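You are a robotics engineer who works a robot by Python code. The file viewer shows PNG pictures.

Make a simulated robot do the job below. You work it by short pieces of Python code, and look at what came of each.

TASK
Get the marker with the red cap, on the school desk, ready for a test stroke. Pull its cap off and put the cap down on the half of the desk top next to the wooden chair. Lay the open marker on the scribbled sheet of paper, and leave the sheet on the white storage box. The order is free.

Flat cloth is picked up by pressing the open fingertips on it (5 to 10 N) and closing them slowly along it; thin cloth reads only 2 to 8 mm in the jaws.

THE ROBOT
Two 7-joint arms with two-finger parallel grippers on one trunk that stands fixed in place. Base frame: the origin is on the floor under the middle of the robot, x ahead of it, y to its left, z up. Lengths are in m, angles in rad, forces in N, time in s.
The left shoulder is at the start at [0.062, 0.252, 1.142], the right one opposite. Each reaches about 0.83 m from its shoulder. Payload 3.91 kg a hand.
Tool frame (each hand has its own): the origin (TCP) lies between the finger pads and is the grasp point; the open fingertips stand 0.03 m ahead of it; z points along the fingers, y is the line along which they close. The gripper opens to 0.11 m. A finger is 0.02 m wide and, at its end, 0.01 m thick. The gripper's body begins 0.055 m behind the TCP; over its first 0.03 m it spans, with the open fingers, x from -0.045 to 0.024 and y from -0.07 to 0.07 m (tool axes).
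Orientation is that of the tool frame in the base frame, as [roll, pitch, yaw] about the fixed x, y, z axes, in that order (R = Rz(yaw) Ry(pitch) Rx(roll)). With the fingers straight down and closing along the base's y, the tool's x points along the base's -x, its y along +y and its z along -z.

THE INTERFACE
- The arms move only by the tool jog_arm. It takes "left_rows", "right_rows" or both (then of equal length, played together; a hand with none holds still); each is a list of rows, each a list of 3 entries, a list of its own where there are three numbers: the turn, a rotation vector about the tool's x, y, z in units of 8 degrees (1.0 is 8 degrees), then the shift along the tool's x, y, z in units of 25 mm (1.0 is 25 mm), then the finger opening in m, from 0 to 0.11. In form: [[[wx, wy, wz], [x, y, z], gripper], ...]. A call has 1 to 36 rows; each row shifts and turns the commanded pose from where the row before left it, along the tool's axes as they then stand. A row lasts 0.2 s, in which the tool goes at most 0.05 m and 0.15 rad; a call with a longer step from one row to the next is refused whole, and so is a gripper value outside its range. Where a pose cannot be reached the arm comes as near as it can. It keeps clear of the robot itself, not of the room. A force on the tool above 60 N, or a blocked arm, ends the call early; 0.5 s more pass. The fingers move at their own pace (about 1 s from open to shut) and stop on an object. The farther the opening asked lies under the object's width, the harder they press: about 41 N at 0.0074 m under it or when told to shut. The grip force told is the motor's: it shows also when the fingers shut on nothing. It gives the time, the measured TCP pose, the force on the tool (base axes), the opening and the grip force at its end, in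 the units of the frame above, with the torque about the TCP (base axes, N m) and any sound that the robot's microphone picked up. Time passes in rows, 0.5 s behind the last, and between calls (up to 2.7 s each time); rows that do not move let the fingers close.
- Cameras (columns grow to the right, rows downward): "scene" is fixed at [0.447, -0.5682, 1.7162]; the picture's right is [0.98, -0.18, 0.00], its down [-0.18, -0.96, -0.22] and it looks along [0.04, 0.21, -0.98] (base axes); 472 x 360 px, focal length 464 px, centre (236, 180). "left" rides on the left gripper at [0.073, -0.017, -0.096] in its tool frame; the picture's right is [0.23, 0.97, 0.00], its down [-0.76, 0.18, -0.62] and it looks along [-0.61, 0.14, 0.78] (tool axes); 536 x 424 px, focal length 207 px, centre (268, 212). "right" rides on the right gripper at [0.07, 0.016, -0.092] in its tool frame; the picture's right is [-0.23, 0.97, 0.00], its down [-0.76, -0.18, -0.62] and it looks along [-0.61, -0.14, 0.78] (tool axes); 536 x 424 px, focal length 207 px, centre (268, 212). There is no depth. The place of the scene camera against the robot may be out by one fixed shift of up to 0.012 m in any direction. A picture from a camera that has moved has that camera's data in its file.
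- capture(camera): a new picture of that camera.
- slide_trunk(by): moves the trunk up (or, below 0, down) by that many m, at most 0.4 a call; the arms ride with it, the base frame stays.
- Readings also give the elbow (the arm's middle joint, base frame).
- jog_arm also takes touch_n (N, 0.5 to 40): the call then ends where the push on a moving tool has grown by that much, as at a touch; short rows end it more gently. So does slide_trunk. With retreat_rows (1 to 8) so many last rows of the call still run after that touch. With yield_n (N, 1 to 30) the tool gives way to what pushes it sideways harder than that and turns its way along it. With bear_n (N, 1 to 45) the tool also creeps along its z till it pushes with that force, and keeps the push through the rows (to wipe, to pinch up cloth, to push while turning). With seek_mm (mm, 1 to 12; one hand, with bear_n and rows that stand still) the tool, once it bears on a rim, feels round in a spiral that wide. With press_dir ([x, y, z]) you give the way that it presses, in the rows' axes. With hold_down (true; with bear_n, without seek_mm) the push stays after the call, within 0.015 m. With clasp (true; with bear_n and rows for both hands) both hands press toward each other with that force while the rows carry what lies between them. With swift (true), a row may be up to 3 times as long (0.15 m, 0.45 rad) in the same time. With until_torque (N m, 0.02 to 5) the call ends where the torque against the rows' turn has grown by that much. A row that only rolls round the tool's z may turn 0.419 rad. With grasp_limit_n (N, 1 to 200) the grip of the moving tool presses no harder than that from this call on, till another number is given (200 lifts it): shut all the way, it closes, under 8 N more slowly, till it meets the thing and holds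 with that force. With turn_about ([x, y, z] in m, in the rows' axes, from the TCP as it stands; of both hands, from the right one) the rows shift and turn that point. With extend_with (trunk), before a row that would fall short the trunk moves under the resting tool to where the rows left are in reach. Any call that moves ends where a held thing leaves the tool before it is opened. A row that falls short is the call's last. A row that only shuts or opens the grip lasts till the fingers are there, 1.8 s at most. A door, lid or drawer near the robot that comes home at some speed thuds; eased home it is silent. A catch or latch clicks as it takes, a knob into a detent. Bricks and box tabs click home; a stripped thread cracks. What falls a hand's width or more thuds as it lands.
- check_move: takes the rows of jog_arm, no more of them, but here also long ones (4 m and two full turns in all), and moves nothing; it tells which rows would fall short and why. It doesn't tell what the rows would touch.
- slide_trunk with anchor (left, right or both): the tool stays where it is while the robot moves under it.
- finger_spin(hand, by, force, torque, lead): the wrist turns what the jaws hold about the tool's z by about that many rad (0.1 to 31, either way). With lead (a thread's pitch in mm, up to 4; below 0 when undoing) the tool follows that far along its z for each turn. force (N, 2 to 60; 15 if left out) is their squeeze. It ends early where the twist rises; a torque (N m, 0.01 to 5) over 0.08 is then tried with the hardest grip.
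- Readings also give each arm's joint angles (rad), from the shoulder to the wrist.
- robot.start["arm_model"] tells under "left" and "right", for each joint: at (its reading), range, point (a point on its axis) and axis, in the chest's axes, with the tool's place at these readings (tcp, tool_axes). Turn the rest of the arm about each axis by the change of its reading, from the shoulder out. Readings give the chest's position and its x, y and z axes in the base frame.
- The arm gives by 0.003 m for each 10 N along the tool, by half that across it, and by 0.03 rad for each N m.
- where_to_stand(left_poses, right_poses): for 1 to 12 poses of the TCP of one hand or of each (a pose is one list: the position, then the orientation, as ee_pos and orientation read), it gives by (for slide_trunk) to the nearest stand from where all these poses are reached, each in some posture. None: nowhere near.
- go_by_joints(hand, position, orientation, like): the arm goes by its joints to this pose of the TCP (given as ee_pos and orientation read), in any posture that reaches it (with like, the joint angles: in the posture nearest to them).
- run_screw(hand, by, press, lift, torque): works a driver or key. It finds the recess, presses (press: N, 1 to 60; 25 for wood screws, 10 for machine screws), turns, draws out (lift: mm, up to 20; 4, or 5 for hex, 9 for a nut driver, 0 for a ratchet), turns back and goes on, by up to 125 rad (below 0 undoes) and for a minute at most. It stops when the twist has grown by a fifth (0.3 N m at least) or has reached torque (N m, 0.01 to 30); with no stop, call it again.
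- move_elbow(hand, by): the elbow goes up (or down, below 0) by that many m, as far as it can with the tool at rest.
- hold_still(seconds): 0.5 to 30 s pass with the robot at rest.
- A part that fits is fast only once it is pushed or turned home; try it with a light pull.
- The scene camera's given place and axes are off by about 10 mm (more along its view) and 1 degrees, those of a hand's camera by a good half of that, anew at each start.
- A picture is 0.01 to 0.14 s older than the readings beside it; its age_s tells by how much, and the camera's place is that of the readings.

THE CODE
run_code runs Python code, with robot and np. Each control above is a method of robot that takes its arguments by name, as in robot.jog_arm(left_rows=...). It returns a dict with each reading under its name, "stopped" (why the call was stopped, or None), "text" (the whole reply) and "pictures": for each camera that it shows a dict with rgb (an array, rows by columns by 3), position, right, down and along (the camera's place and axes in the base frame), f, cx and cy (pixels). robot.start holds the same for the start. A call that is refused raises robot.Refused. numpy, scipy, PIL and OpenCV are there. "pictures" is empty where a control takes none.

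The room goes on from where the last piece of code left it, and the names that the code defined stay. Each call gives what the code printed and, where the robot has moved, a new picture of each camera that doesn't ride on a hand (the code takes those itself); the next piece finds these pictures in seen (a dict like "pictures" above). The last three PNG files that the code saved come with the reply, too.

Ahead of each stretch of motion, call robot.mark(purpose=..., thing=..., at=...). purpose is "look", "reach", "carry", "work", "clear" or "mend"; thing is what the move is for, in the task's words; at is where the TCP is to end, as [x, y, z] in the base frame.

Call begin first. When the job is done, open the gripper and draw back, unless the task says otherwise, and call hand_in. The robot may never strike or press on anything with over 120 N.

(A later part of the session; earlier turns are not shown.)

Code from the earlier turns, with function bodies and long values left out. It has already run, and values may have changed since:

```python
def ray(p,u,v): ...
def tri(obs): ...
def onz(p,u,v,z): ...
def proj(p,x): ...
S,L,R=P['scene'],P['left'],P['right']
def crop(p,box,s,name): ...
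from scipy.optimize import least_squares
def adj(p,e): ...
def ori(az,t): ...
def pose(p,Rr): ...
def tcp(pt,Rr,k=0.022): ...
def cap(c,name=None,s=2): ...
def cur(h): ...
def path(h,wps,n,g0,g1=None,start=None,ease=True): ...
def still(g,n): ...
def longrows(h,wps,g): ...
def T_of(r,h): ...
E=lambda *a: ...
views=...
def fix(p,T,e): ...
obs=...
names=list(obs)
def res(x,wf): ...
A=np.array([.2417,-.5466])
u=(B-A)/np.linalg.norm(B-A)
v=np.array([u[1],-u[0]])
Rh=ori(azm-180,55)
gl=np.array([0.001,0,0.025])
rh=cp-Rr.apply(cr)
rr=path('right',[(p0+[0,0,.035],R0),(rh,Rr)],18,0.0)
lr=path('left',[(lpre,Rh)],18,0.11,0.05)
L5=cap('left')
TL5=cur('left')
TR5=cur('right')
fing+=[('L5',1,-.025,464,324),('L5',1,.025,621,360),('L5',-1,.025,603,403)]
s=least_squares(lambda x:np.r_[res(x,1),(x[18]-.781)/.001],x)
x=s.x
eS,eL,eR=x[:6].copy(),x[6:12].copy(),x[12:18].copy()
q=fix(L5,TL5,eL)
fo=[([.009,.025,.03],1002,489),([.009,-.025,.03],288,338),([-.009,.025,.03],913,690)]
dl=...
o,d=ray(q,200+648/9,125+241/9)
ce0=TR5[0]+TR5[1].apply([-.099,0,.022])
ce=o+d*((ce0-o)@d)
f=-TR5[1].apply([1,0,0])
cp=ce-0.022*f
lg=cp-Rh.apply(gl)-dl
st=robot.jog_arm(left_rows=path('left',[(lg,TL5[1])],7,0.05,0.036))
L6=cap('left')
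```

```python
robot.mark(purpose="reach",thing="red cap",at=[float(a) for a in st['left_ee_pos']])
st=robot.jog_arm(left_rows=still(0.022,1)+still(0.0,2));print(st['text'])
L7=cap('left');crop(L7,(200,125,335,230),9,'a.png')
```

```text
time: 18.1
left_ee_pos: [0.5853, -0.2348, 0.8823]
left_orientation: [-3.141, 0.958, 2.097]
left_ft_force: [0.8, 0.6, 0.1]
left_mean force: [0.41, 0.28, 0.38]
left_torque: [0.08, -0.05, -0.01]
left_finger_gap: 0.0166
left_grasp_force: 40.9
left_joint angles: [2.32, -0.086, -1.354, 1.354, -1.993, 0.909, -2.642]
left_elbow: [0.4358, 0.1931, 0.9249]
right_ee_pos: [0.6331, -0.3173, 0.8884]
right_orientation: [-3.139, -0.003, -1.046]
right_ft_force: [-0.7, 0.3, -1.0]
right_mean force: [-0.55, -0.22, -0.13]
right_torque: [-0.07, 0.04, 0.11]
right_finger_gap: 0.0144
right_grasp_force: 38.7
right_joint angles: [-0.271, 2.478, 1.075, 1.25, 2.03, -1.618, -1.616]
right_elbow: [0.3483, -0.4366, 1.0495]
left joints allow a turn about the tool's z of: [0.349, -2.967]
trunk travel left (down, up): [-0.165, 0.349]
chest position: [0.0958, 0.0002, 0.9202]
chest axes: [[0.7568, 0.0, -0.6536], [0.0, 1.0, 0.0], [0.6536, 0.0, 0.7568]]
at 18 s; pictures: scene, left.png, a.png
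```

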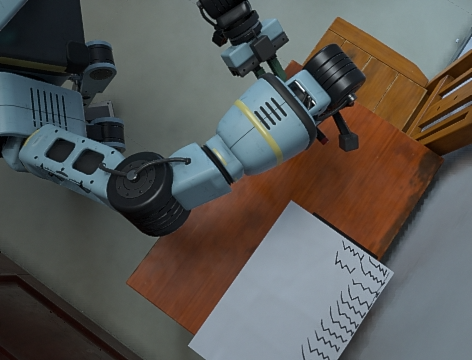

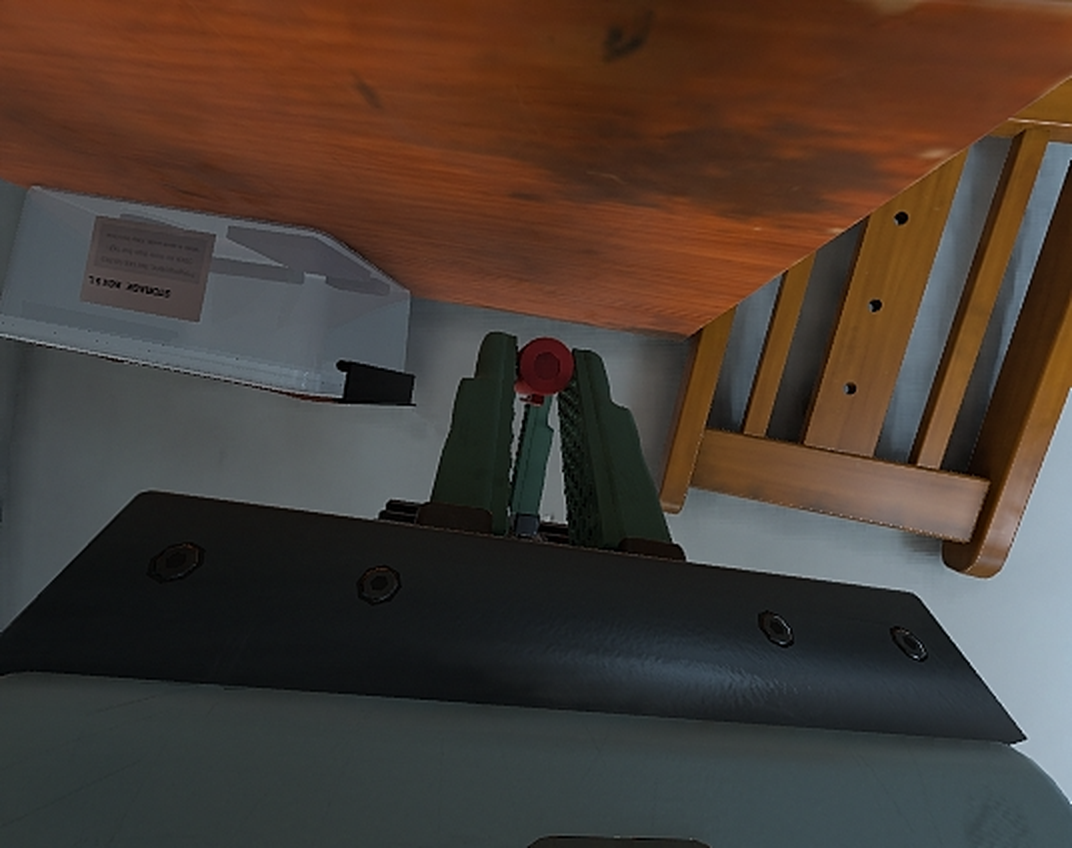

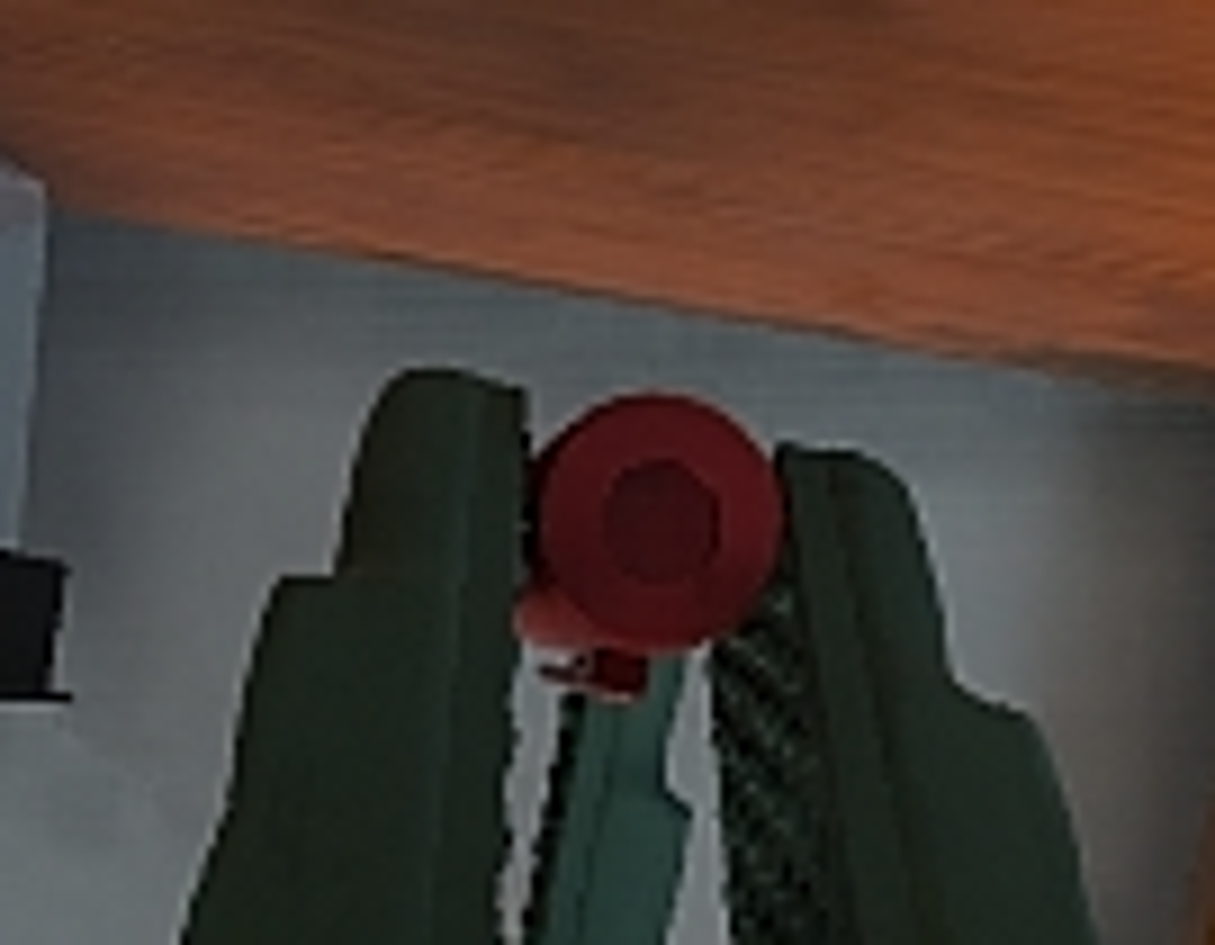

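```python
p0,R0=cur('right')
steps=[2,3,3,3,3,3,4,6,8,8,7,5]
robot.mark(purpose="work",thing="marker and its red cap",at=[float(a) for a in p0+R0.apply([sum(steps)/1000,0,0])])
st=robot.jog_arm(right_rows=[[[0,0,0],[k/25,0,0],0.0] for k in steps]);print(st['text'])
R8=cap('right');L8=cap('left');crop(L8,(200,125,335,230),9,'a.png');TL8=cur('left');TR8=cur('right')
```

```text
time: 20.8
left_ee_pos: [0.5855, -0.2351, 0.8827]
left_orientation: [-3.141, 0.96, 2.098]
left_ft_force: [0.8, 0.4, 0.7]
left_torque: [-0.01, 0.02, 0.0]
left_finger_gap: 0.0166
left_grasp_force: 40.7
left_joint angles: [2.32, -0.086, -1.354, 1.353, -1.993, 0.908, -2.642]
left_elbow: [0.4358, 0.1931, 0.9249]
right_ee_pos: [0.6612, -0.3673, 0.8866]
right_orientation: [-3.137, -0.001, -1.048]
right_ft_force: [0.1, 0.0, 0.5]
right_torque: [0.02, 0.0, -0.03]
right_finger_gap: 0.0144
right_grasp_force: 39.6
right_joint angles: [-0.326, 2.51, 1.065, 1.009, 2.018, -1.655, -1.806]
right_elbow: [0.3621, -0.4256, 1.0388]
right joints allow a turn about the tool's z of: [4.712, -1.222]
trunk travel left (down, up): [-0.165, 0.349]
chest position: [0.0958, 0.0001, 0.9202]
chest axes: [[0.7568, 0.0001, -0.6536], [0.0, 1.0, 0.0001], [0.6536, -0.0001, 0.7568]]
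heard: pop
at 21 s; pictures: scene, right.png, left.png, a.png
```

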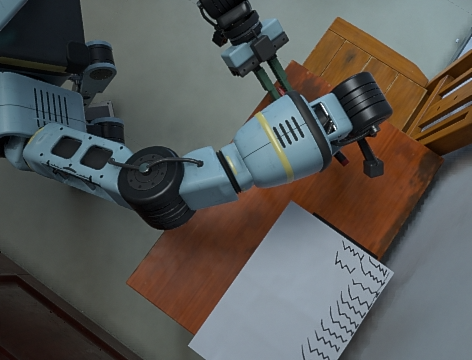

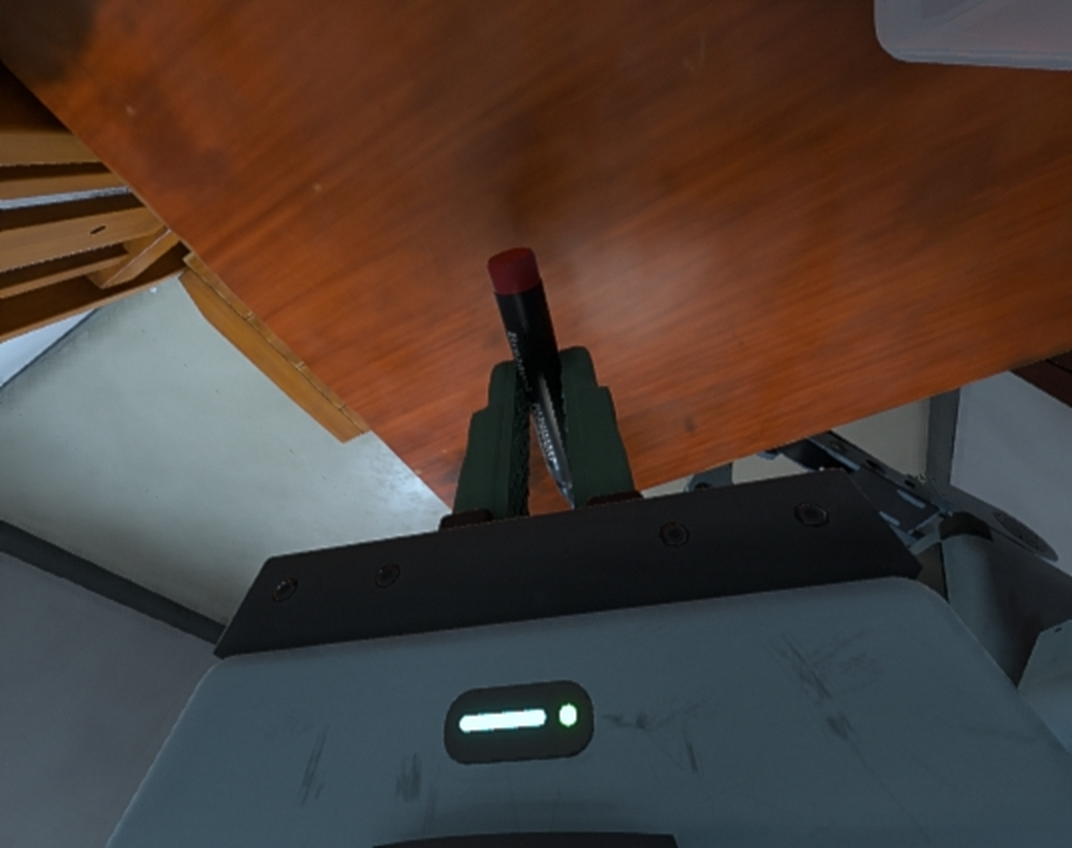

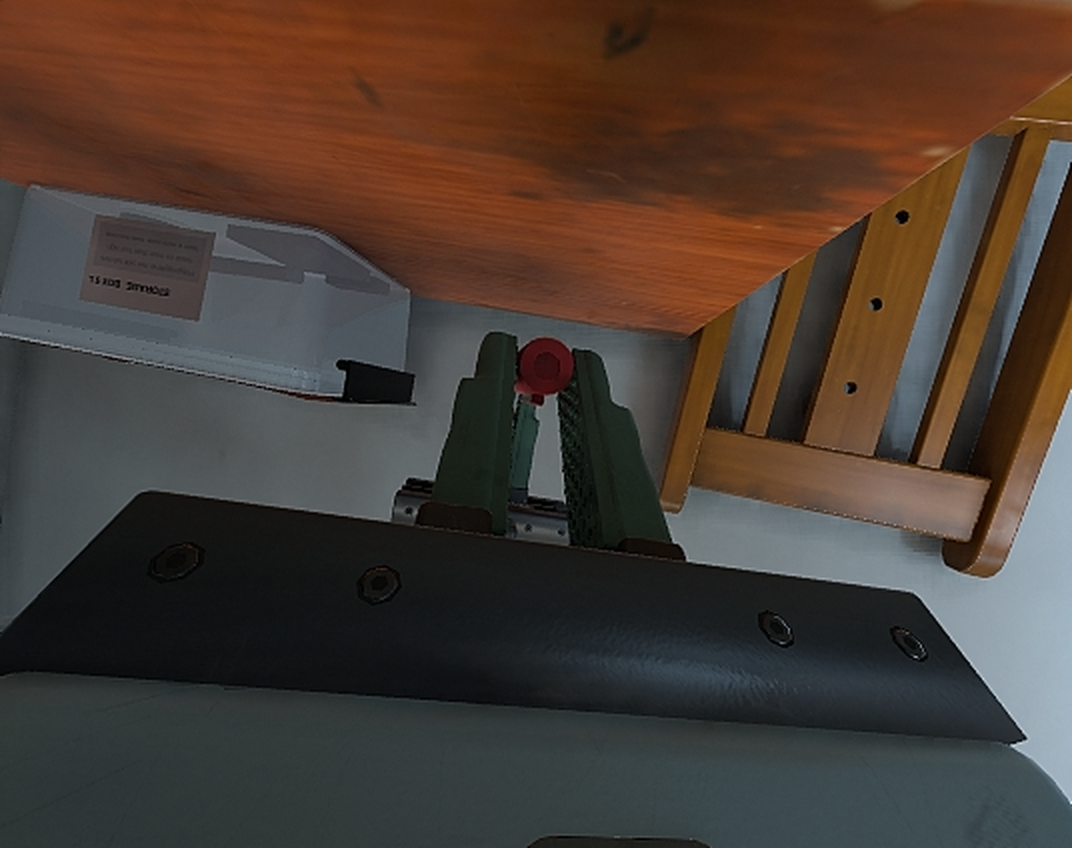

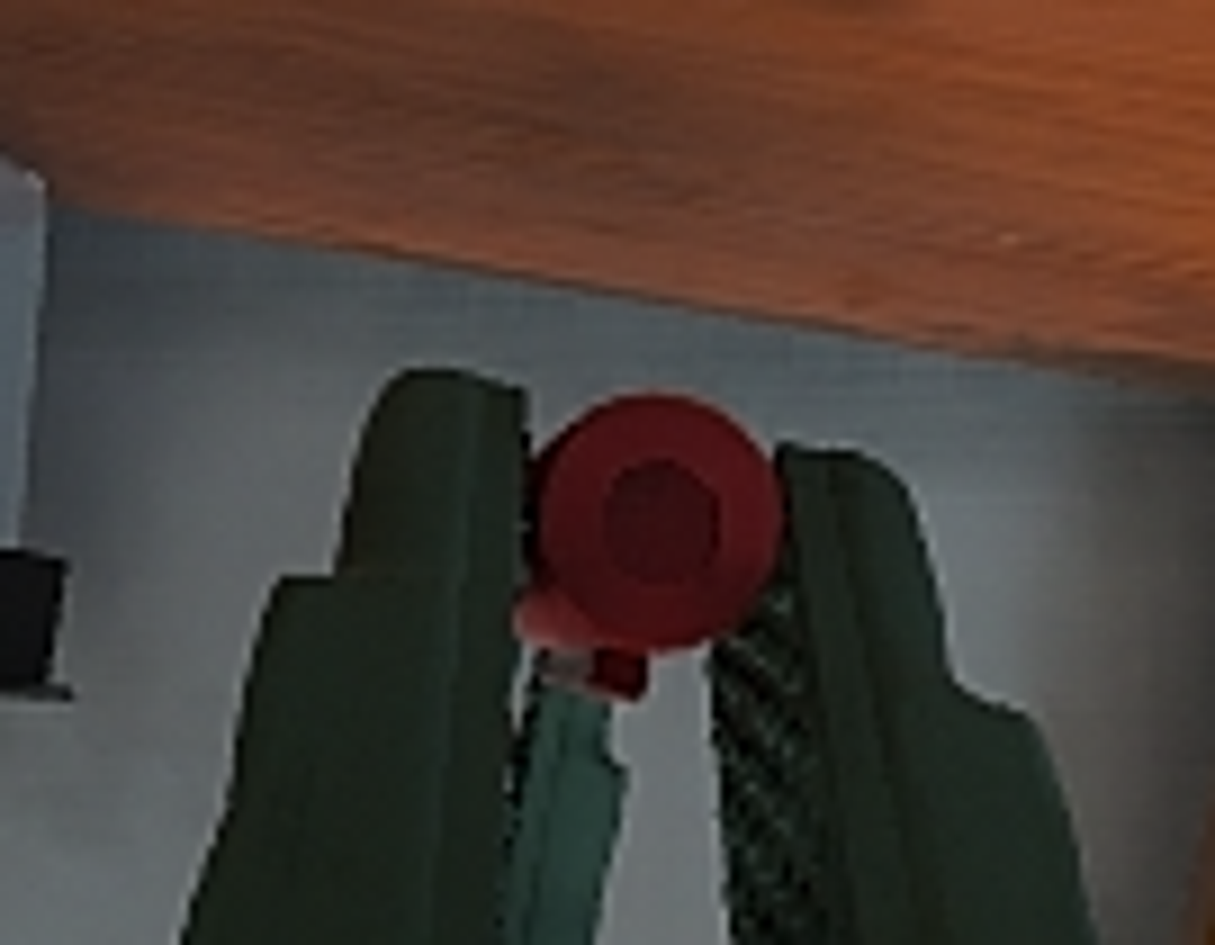

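```python
Rp=ori(90,0);rp=np.array([.522,-.638,.953])
rr=path('right',[([.645,-.41,.962],ori(115,0)),([.56,-.57,.975],ori(98,0)),(rp,Rp)],16,0.0)
capspot=np.r_[A+u*0.465+v*0.085,0.79];lp=capspot-Rh.apply(gl)
lr=still(0.0,3)+path('left',[(lp+[0,0,.016],Rh)],13,0.0)
c=robot.check_move(left_rows=lr+path('left',[(lp-[0,0,.004],Rh)],2,0.0,start=(lp+[0,0,.016],Rh)),right_rows=rr+[[[0,0,0],[0,0,.6],0.0]]*2)['text'];print(c,capspot)
if c.startswith('every'):
    robot.mark(purpose="carry",thing="open marker",at=[float(a) for a in rp])
    st=robot.jog_arm(left_rows=lr,right_rows=rr);print(st['text'])
    R9=cap('right');L9=cap('left');TL9=cur('left');TR9=cur('right')
```

```text
every row is in reach [ 0.6332 -0.2816  0.79  ]
time: 24.6
left_ee_pos: [0.6216, -0.264, 0.82]
left_orientation: [-3.141, 0.96, 2.098]
left_ft_force: [0.5, 0.0, -0.1]
left_torque: [-0.03, -0.02, -0.01]
left_finger_gap: 0.0166
left_grasp_force: 41.4
left_joint angles: [2.236, -0.202, -1.405, 1.105, -1.984, 0.78, -2.789]
left_elbow: [0.4308, 0.1563, 0.8928]
right_ee_pos: [0.5232, -0.6376, 0.9559]
right_orientation: [3.137, -0.006, -1.569]
right_ft_force: [-0.2, -0.5, -0.2]
right_torque: [-0.03, 0.01, 0.02]
right_finger_gap: 0.0144
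right_grasp_force: 39.2
right_joint angles: [-0.026, 2.14, 0.911, 0.789, 1.806, -1.915, -1.888]
right_elbow: [0.2585, -0.5209, 1.0367]
left joints allow a turn about the tool's z of: [0.175, -1.92]
right joints allow a turn about the tool's z of: [4.887, -1.047]
trunk travel left (down, up): [-0.165, 0.349]
chest position: [0.0958, 0.0005, 0.9158]
chest axes: [[0.7539, 0.0, -0.657], [0.0, 1.0, 0.0001], [0.657, -0.0001, 0.7539]]
at 25 s; pictures: scene, right.png, left.png
```

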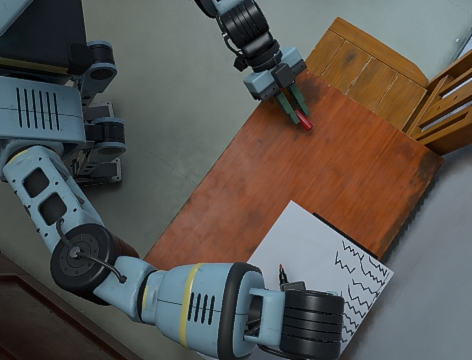

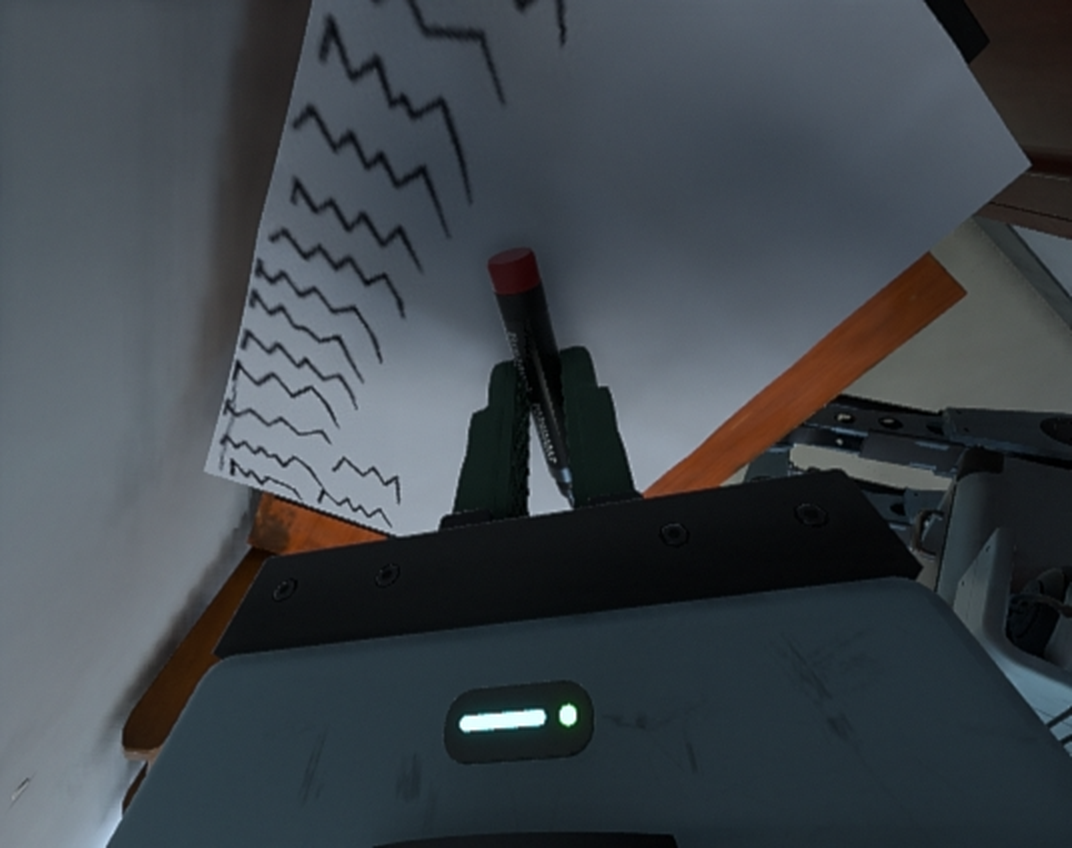

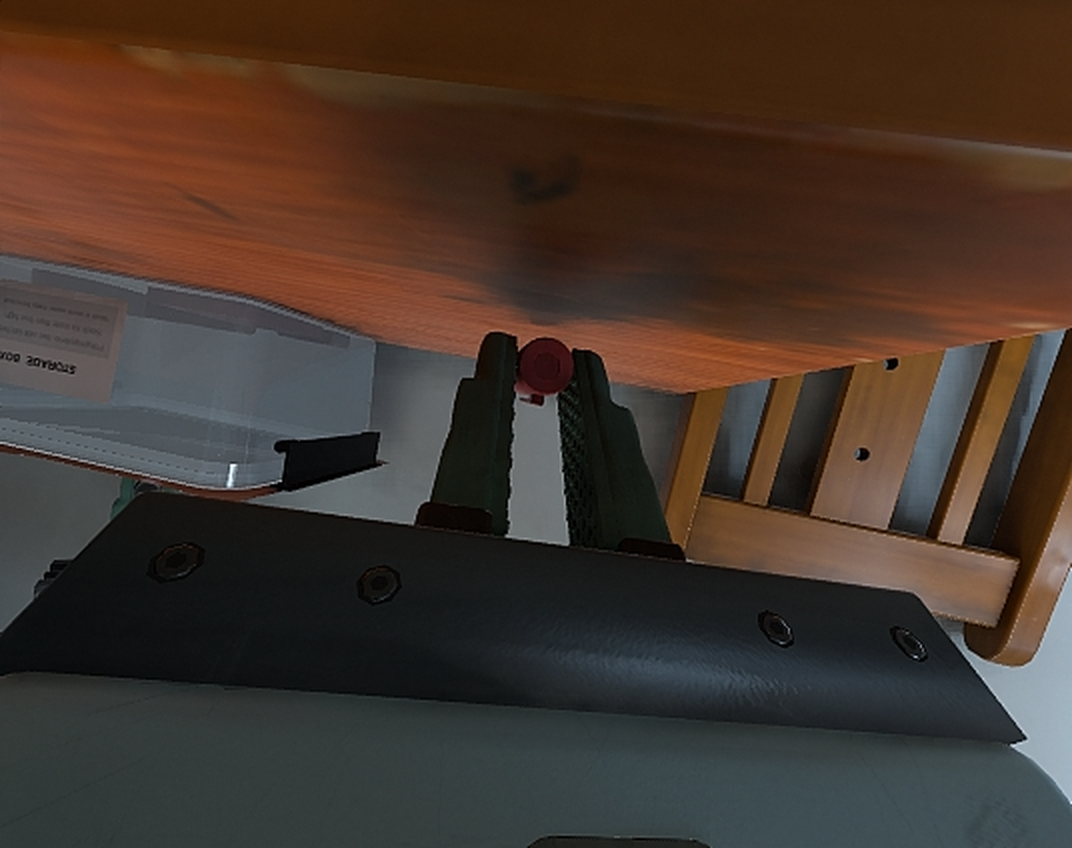

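```python
p0,R0=cur('left')
robot.mark(purpose="carry",thing="red cap",at=[float(p0[0]),float(p0[1]),0.804])
dn=R0.inv().apply([0,0,-1.])
st=robot.jog_arm(left_rows=[[[0,0,0],[float(a) for a in dn*k/25],0.0] for k in (4,4,3,2,1.5,1.5,1.5,1.5,1.5,1.5)],touch_n=2);print(st['text'])
L10=cap('left');crop(L10,(200,125,335,230),9,'a.png')
```

```text
time: 26.6
left_ee_pos: [0.6229, -0.264, 0.8064]
left_orientation: [-3.14, 0.961, 2.096]
left_ft_force: [0.3, -0.1, 0.1]
left_torque: [0.01, -0.02, -0.03]
left_finger_gap: 0.0166
left_grasp_force: 40.8
left_joint angles: [2.215, -0.199, -1.419, 1.105, -2.0, 0.761, -2.784]
left_elbow: [0.4323, 0.1569, 0.8847]
right_ee_pos: [0.5233, -0.6373, 0.956]
right_orientation: [3.137, -0.006, -1.569]
right_ft_force: [-0.4, -0.7, 0.4]
right_torque: [0.03, -0.02, 0.0]
right_finger_gap: 0.0144
right_grasp_force: 39.1
right_joint angles: [-0.026, 2.14, 0.913, 0.791, 1.806, -1.915, -1.888]
right_elbow: [0.2585, -0.5209, 1.0367]
left joints allow a turn about the tool's z of: [0.175, -2.094]
trunk travel left (down, up): [-0.165, 0.349]
chest position: [0.0957, 0.0006, 0.9158]
chest axes: [[0.754, 0.0, -0.6569], [0.0, 1.0, 0.0], [0.6569, 0.0, 0.754]]
stopped in row 7 (left hand): the force on the tool changed by as much as was asked; the commanded pose now lies on the row's line, as far along as the tool got
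at 27 s; pictures: scene, left.png, a.png
```

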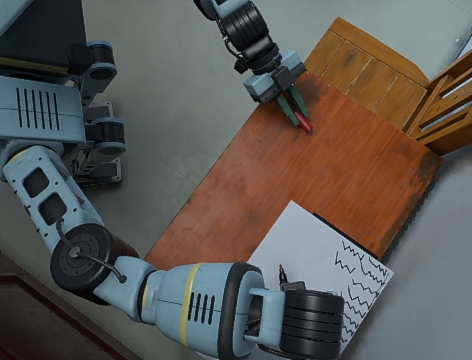

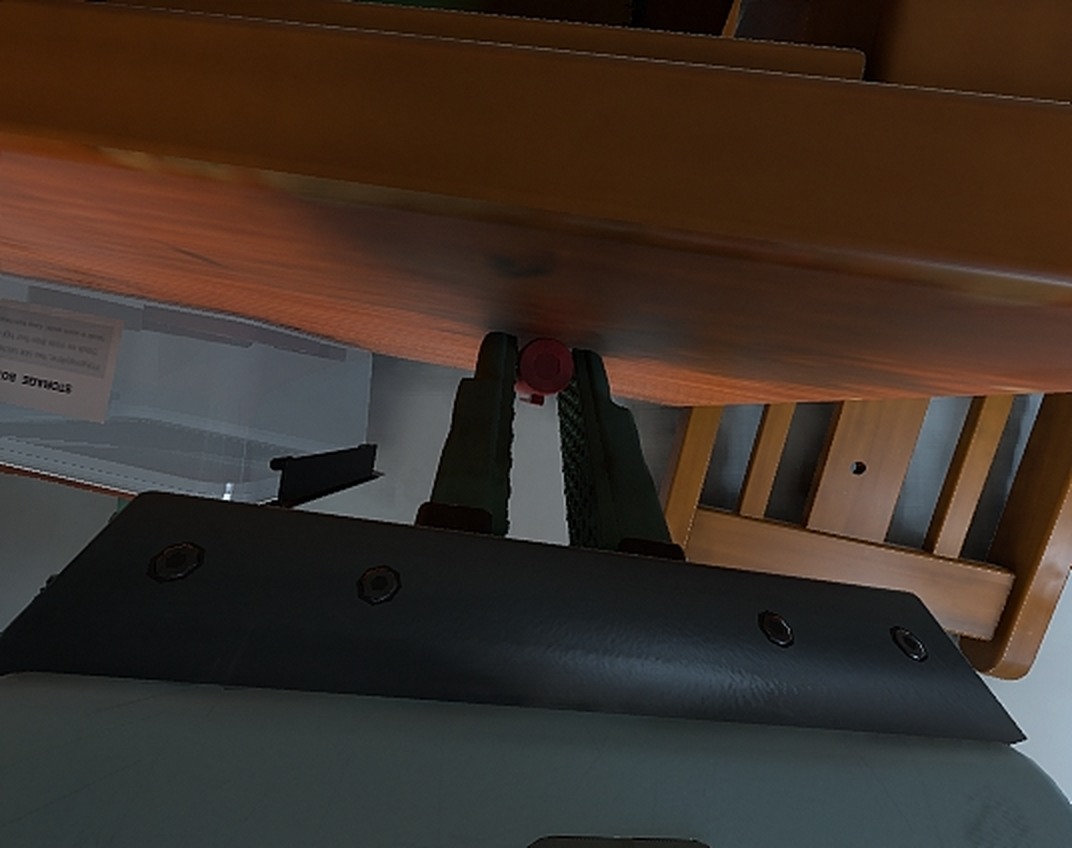

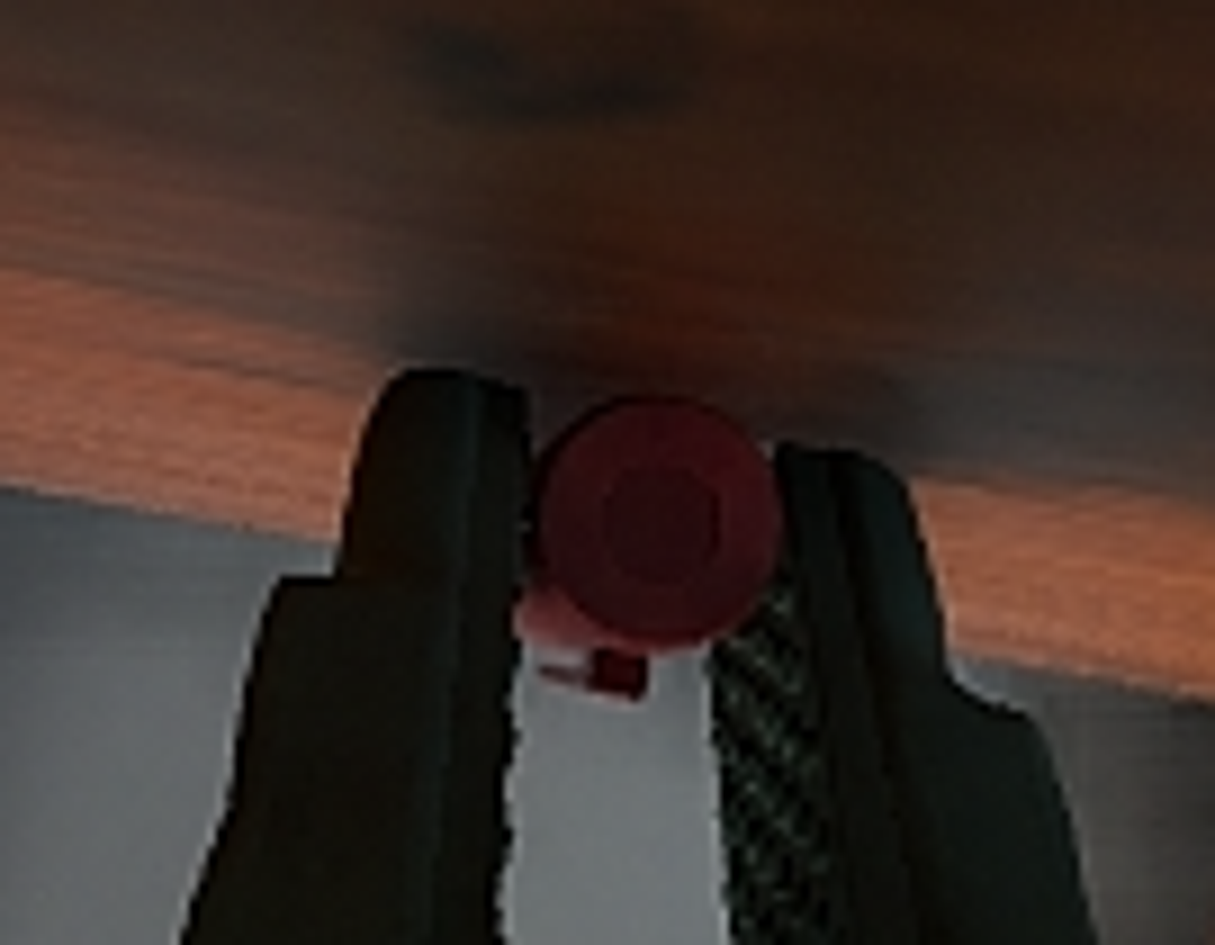

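```python
p0,R0=cur('left');pe=np.array([.55,-.15,.91])
rows=still(0.015,1)+still(0.021,1)+still(0.028,1)+path('left',[(p0+[-.012,.02,.028],R0),(pe,R0)],9,0.03,0.07)
c=robot.check_move(left_rows=rows)['text'];print(c)
if c.startswith('every'):
    robot.mark(purpose="clear",thing="red cap",at=[float(a) for a in pe])
    st=robot.jog_arm(left_rows=rows);print(st['text'])
    L11=cap('left')
q=fix(R9,TR9,eR);print(tri([(q,1032/2,164/2),(adj(S,eS),565/3,1037/3)]),tri([(q,204/2,471/2),(adj(S,eS),1183/3,818/3)]))
```

```text
every row is in reach
time: 29.8
left_ee_pos: [0.5488, -0.1479, 0.9118]
left_orientation: [3.135, 0.959, 2.094]
left_ft_force: [0.6, -0.9, 0.6]
left_torque: [-0.03, 0.0, -0.02]
left_finger_gap: 0.0701
left_grasp_force: 0.0
left_joint angles: [2.367, 0.178, -1.304, 1.73, -1.962, 1.012, -2.525]
left_elbow: [0.4449, 0.2832, 0.9358]
right_ee_pos: [0.5234, -0.6372, 0.956]
right_orientation: [3.137, -0.006, -1.569]
right_ft_force: [0.3, -1.2, 0.4]
right_torque: [-0.02, -0.03, 0.0]
right_finger_gap: 0.0144
right_grasp_force: 38.8
right_joint angles: [-0.026, 2.14, 0.913, 0.791, 1.806, -1.913, -1.888]
right_elbow: [0.2585, -0.5209, 1.0367]
left joints allow a turn about the tool's z of: [0.524, -4.538]
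trunk travel left (down, up): [-0.165, 0.349]
chest position: [0.0957, 0.0007, 0.9159]
chest axes: [[0.7539, -0.0001, -0.6569], [0.0, 1.0, -0.0001], [0.6569, 0.0001, 0.7539]]
(array([ 0.354 , -0.6654,  0.905 ]), [0.0013, 0.0013]) (array([ 0.7117, -0.6093,  0.9039]), [0.0012, 0.0012])
at 30 s; pictures: scene, left.png
```

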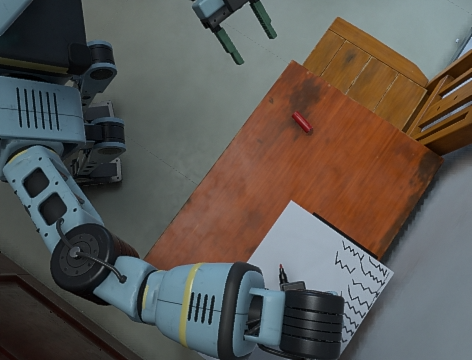

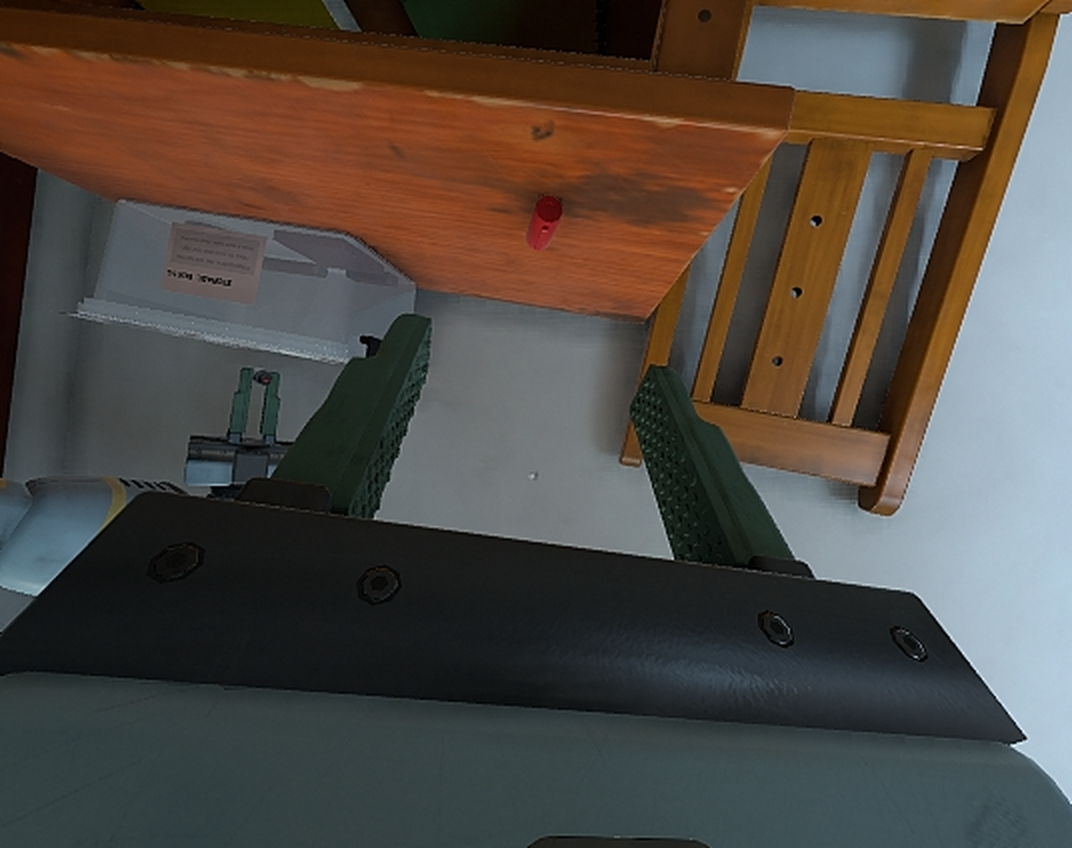

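```python
p0,R0=cur('right')
robot.mark(purpose="carry",thing="open marker",at=[float(p0[0]),float(p0[1]),0.934])
st=robot.jog_arm(right_rows=[[[0,0,0],[0,0,k/25],0.0] for k in (4,5,4,3,2,1.5,1.5,1.5,1.5,1.5,1.5,1.5)],touch_n=2);print(st['text'])
R12=cap('right');L12=cap('left');crop(L12,(70,140,200,240),9,'a.png')
```

```text
time: 32.7
left_ee_pos: [0.5491, -0.1482, 0.9117]
left_orientation: [3.136, 0.961, 2.093]
left_ft_force: [0.2, 0.0, -0.2]
left_torque: [-0.01, -0.01, 0.0]
left_finger_gap: 0.0701
left_grasp_force: 0.0
left_joint angles: [2.367, 0.178, -1.304, 1.726, -1.962, 1.011, -2.527]
left_elbow: [0.4404, 0.2827, 0.9386]
right_ee_pos: [0.5233, -0.6369, 0.9322]
right_orientation: [3.137, -0.006, -1.569]
right_ft_force: [0.4, 0.1, 0.8]
right_torque: [0.01, 0.02, 0.0]
right_finger_gap: 0.0144
right_grasp_force: 39.4
right_joint angles: [-0.031, 2.087, 0.904, 0.878, 1.801, -1.871, -1.848]
right_elbow: [0.2512, -0.5326, 1.0248]
right joints allow a turn about the tool's z of: [4.887, -1.047]
trunk travel left (down, up): [-0.165, 0.349]
chest position: [0.0957, 0.0006, 0.9159]
chest axes: [[0.7539, 0.0, -0.6569], [0.0, 1.0, 0.0], [0.6569, 0.0, 0.7539]]
stopped in row 12 (right hand): the force on the tool changed by as much as was asked; the commanded pose now lies on the row's line, as far along as the tool got
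at 33 s; pictures: scene, right.png, left.png, a.png
```

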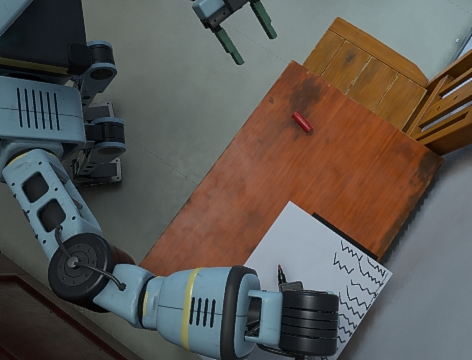

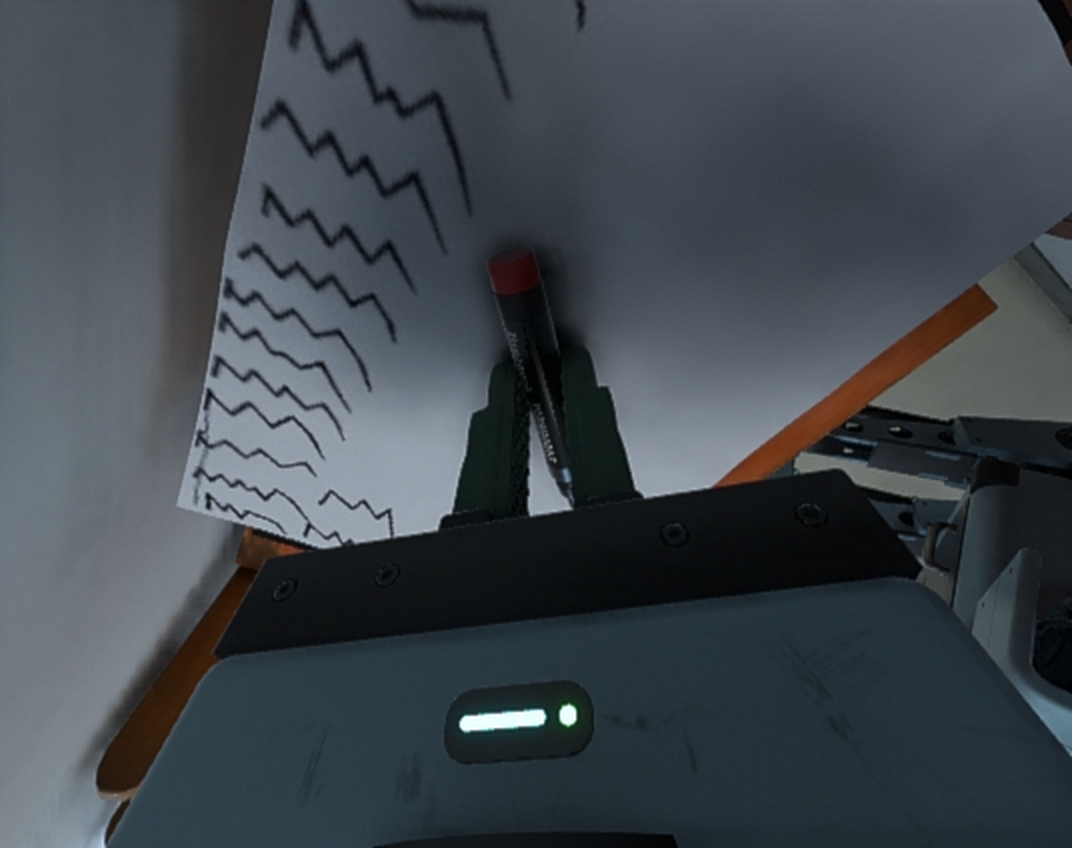

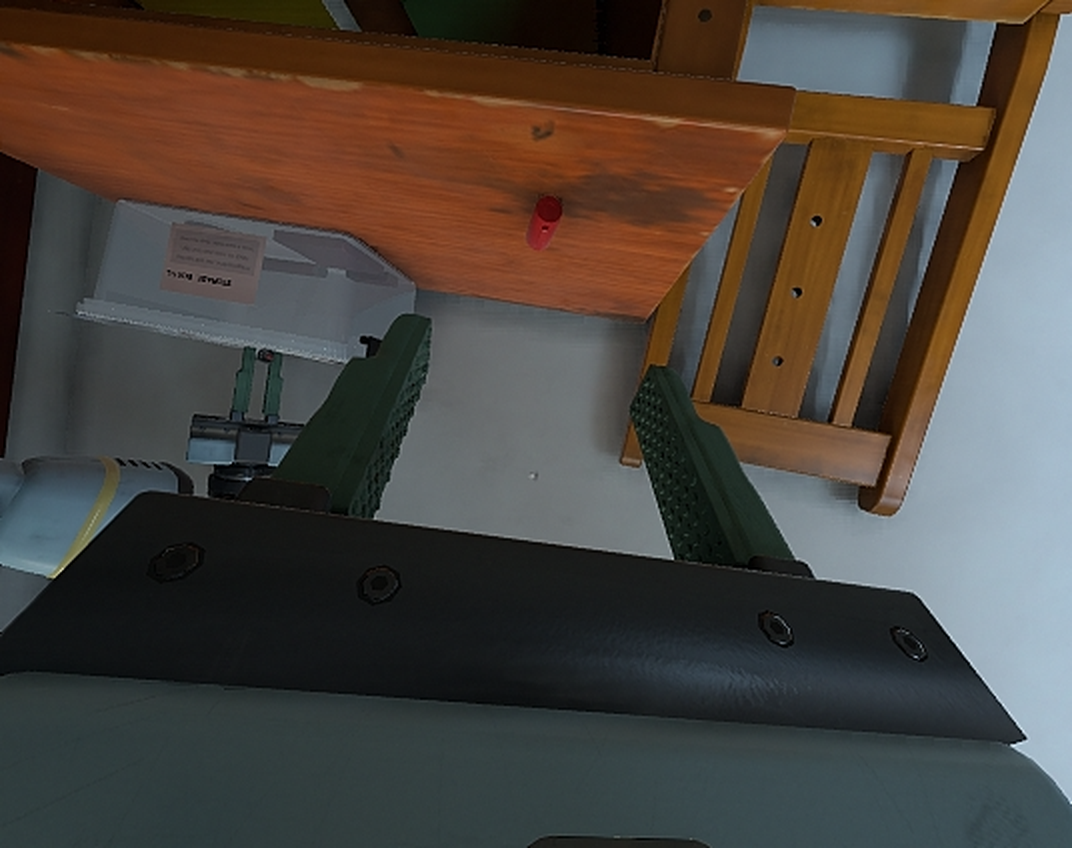

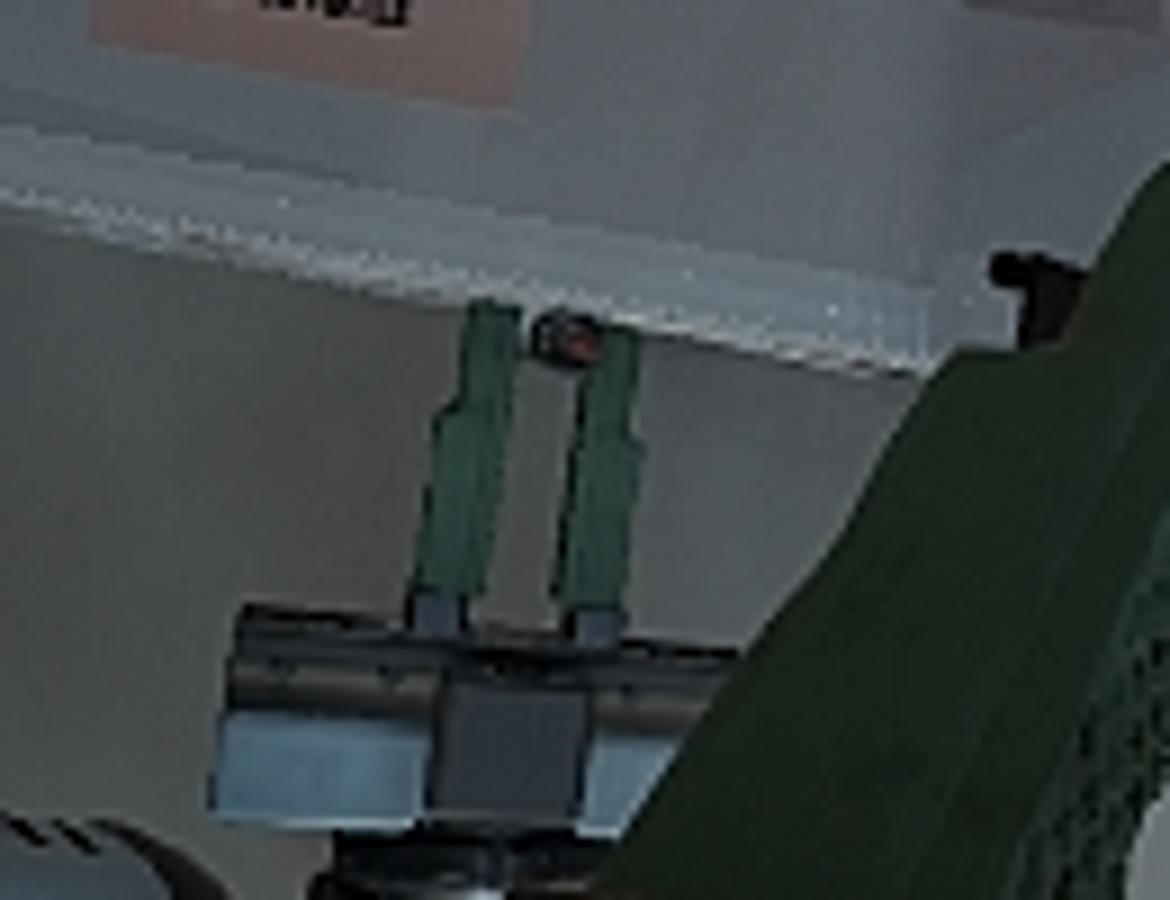

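```python
p0,R0=cur('right')
robot.mark(purpose="clear",thing="open marker",at=[float(a) for a in p0+[0,0,.003]])
st=robot.jog_arm(right_rows=[[[0,0,0],[0,0,-.5/25],0.013],[[0,0,0],[0,0,0],0.019],[[0,0,0],[0,0,-1/25],0.024],[[0,0,0],[0,0,-1.5/25],0.03]]);print(st['text'])
R13=cap('right');crop(R13,(200,110,350,265),7,'a.png')
```

```text
time: 34.0
left_ee_pos: [0.5491, -0.1482, 0.9117]
left_orientation: [3.136, 0.961, 2.093]
left_ft_force: [0.1, -1.1, -0.9]
left_torque: [0.02, -0.02, -0.01]
left_finger_gap: 0.0701
left_grasp_force: 0.0
left_joint angles: [2.367, 0.178, -1.304, 1.726, -1.962, 1.011, -2.527]
left_elbow: [0.4404, 0.2827, 0.9386]
right_ee_pos: [0.5232, -0.6366, 0.9337]
right_orientation: [3.137, -0.006, -1.569]
right_ft_force: [0.2, -0.6, 0.9]
right_torque: [-0.01, 0.04, 0.01]
right_finger_gap: 0.0297
right_grasp_force: 0.1
right_joint angles: [-0.03, 2.091, 0.904, 0.876, 1.803, -1.874, -1.847]
right_elbow: [0.2513, -0.5269, 1.0237]
right joints allow a turn about the tool's z of: [4.887, -1.047]
trunk travel left (down, up): [-0.165, 0.349]
chest position: [0.0957, 0.0007, 0.9159]
chest axes: [[0.7539, -0.0001, -0.6569], [0.0, 1.0, -0.0001], [0.6569, 0.0001, 0.7539]]
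at 34 s; pictures: scene, right.png, a.png
```

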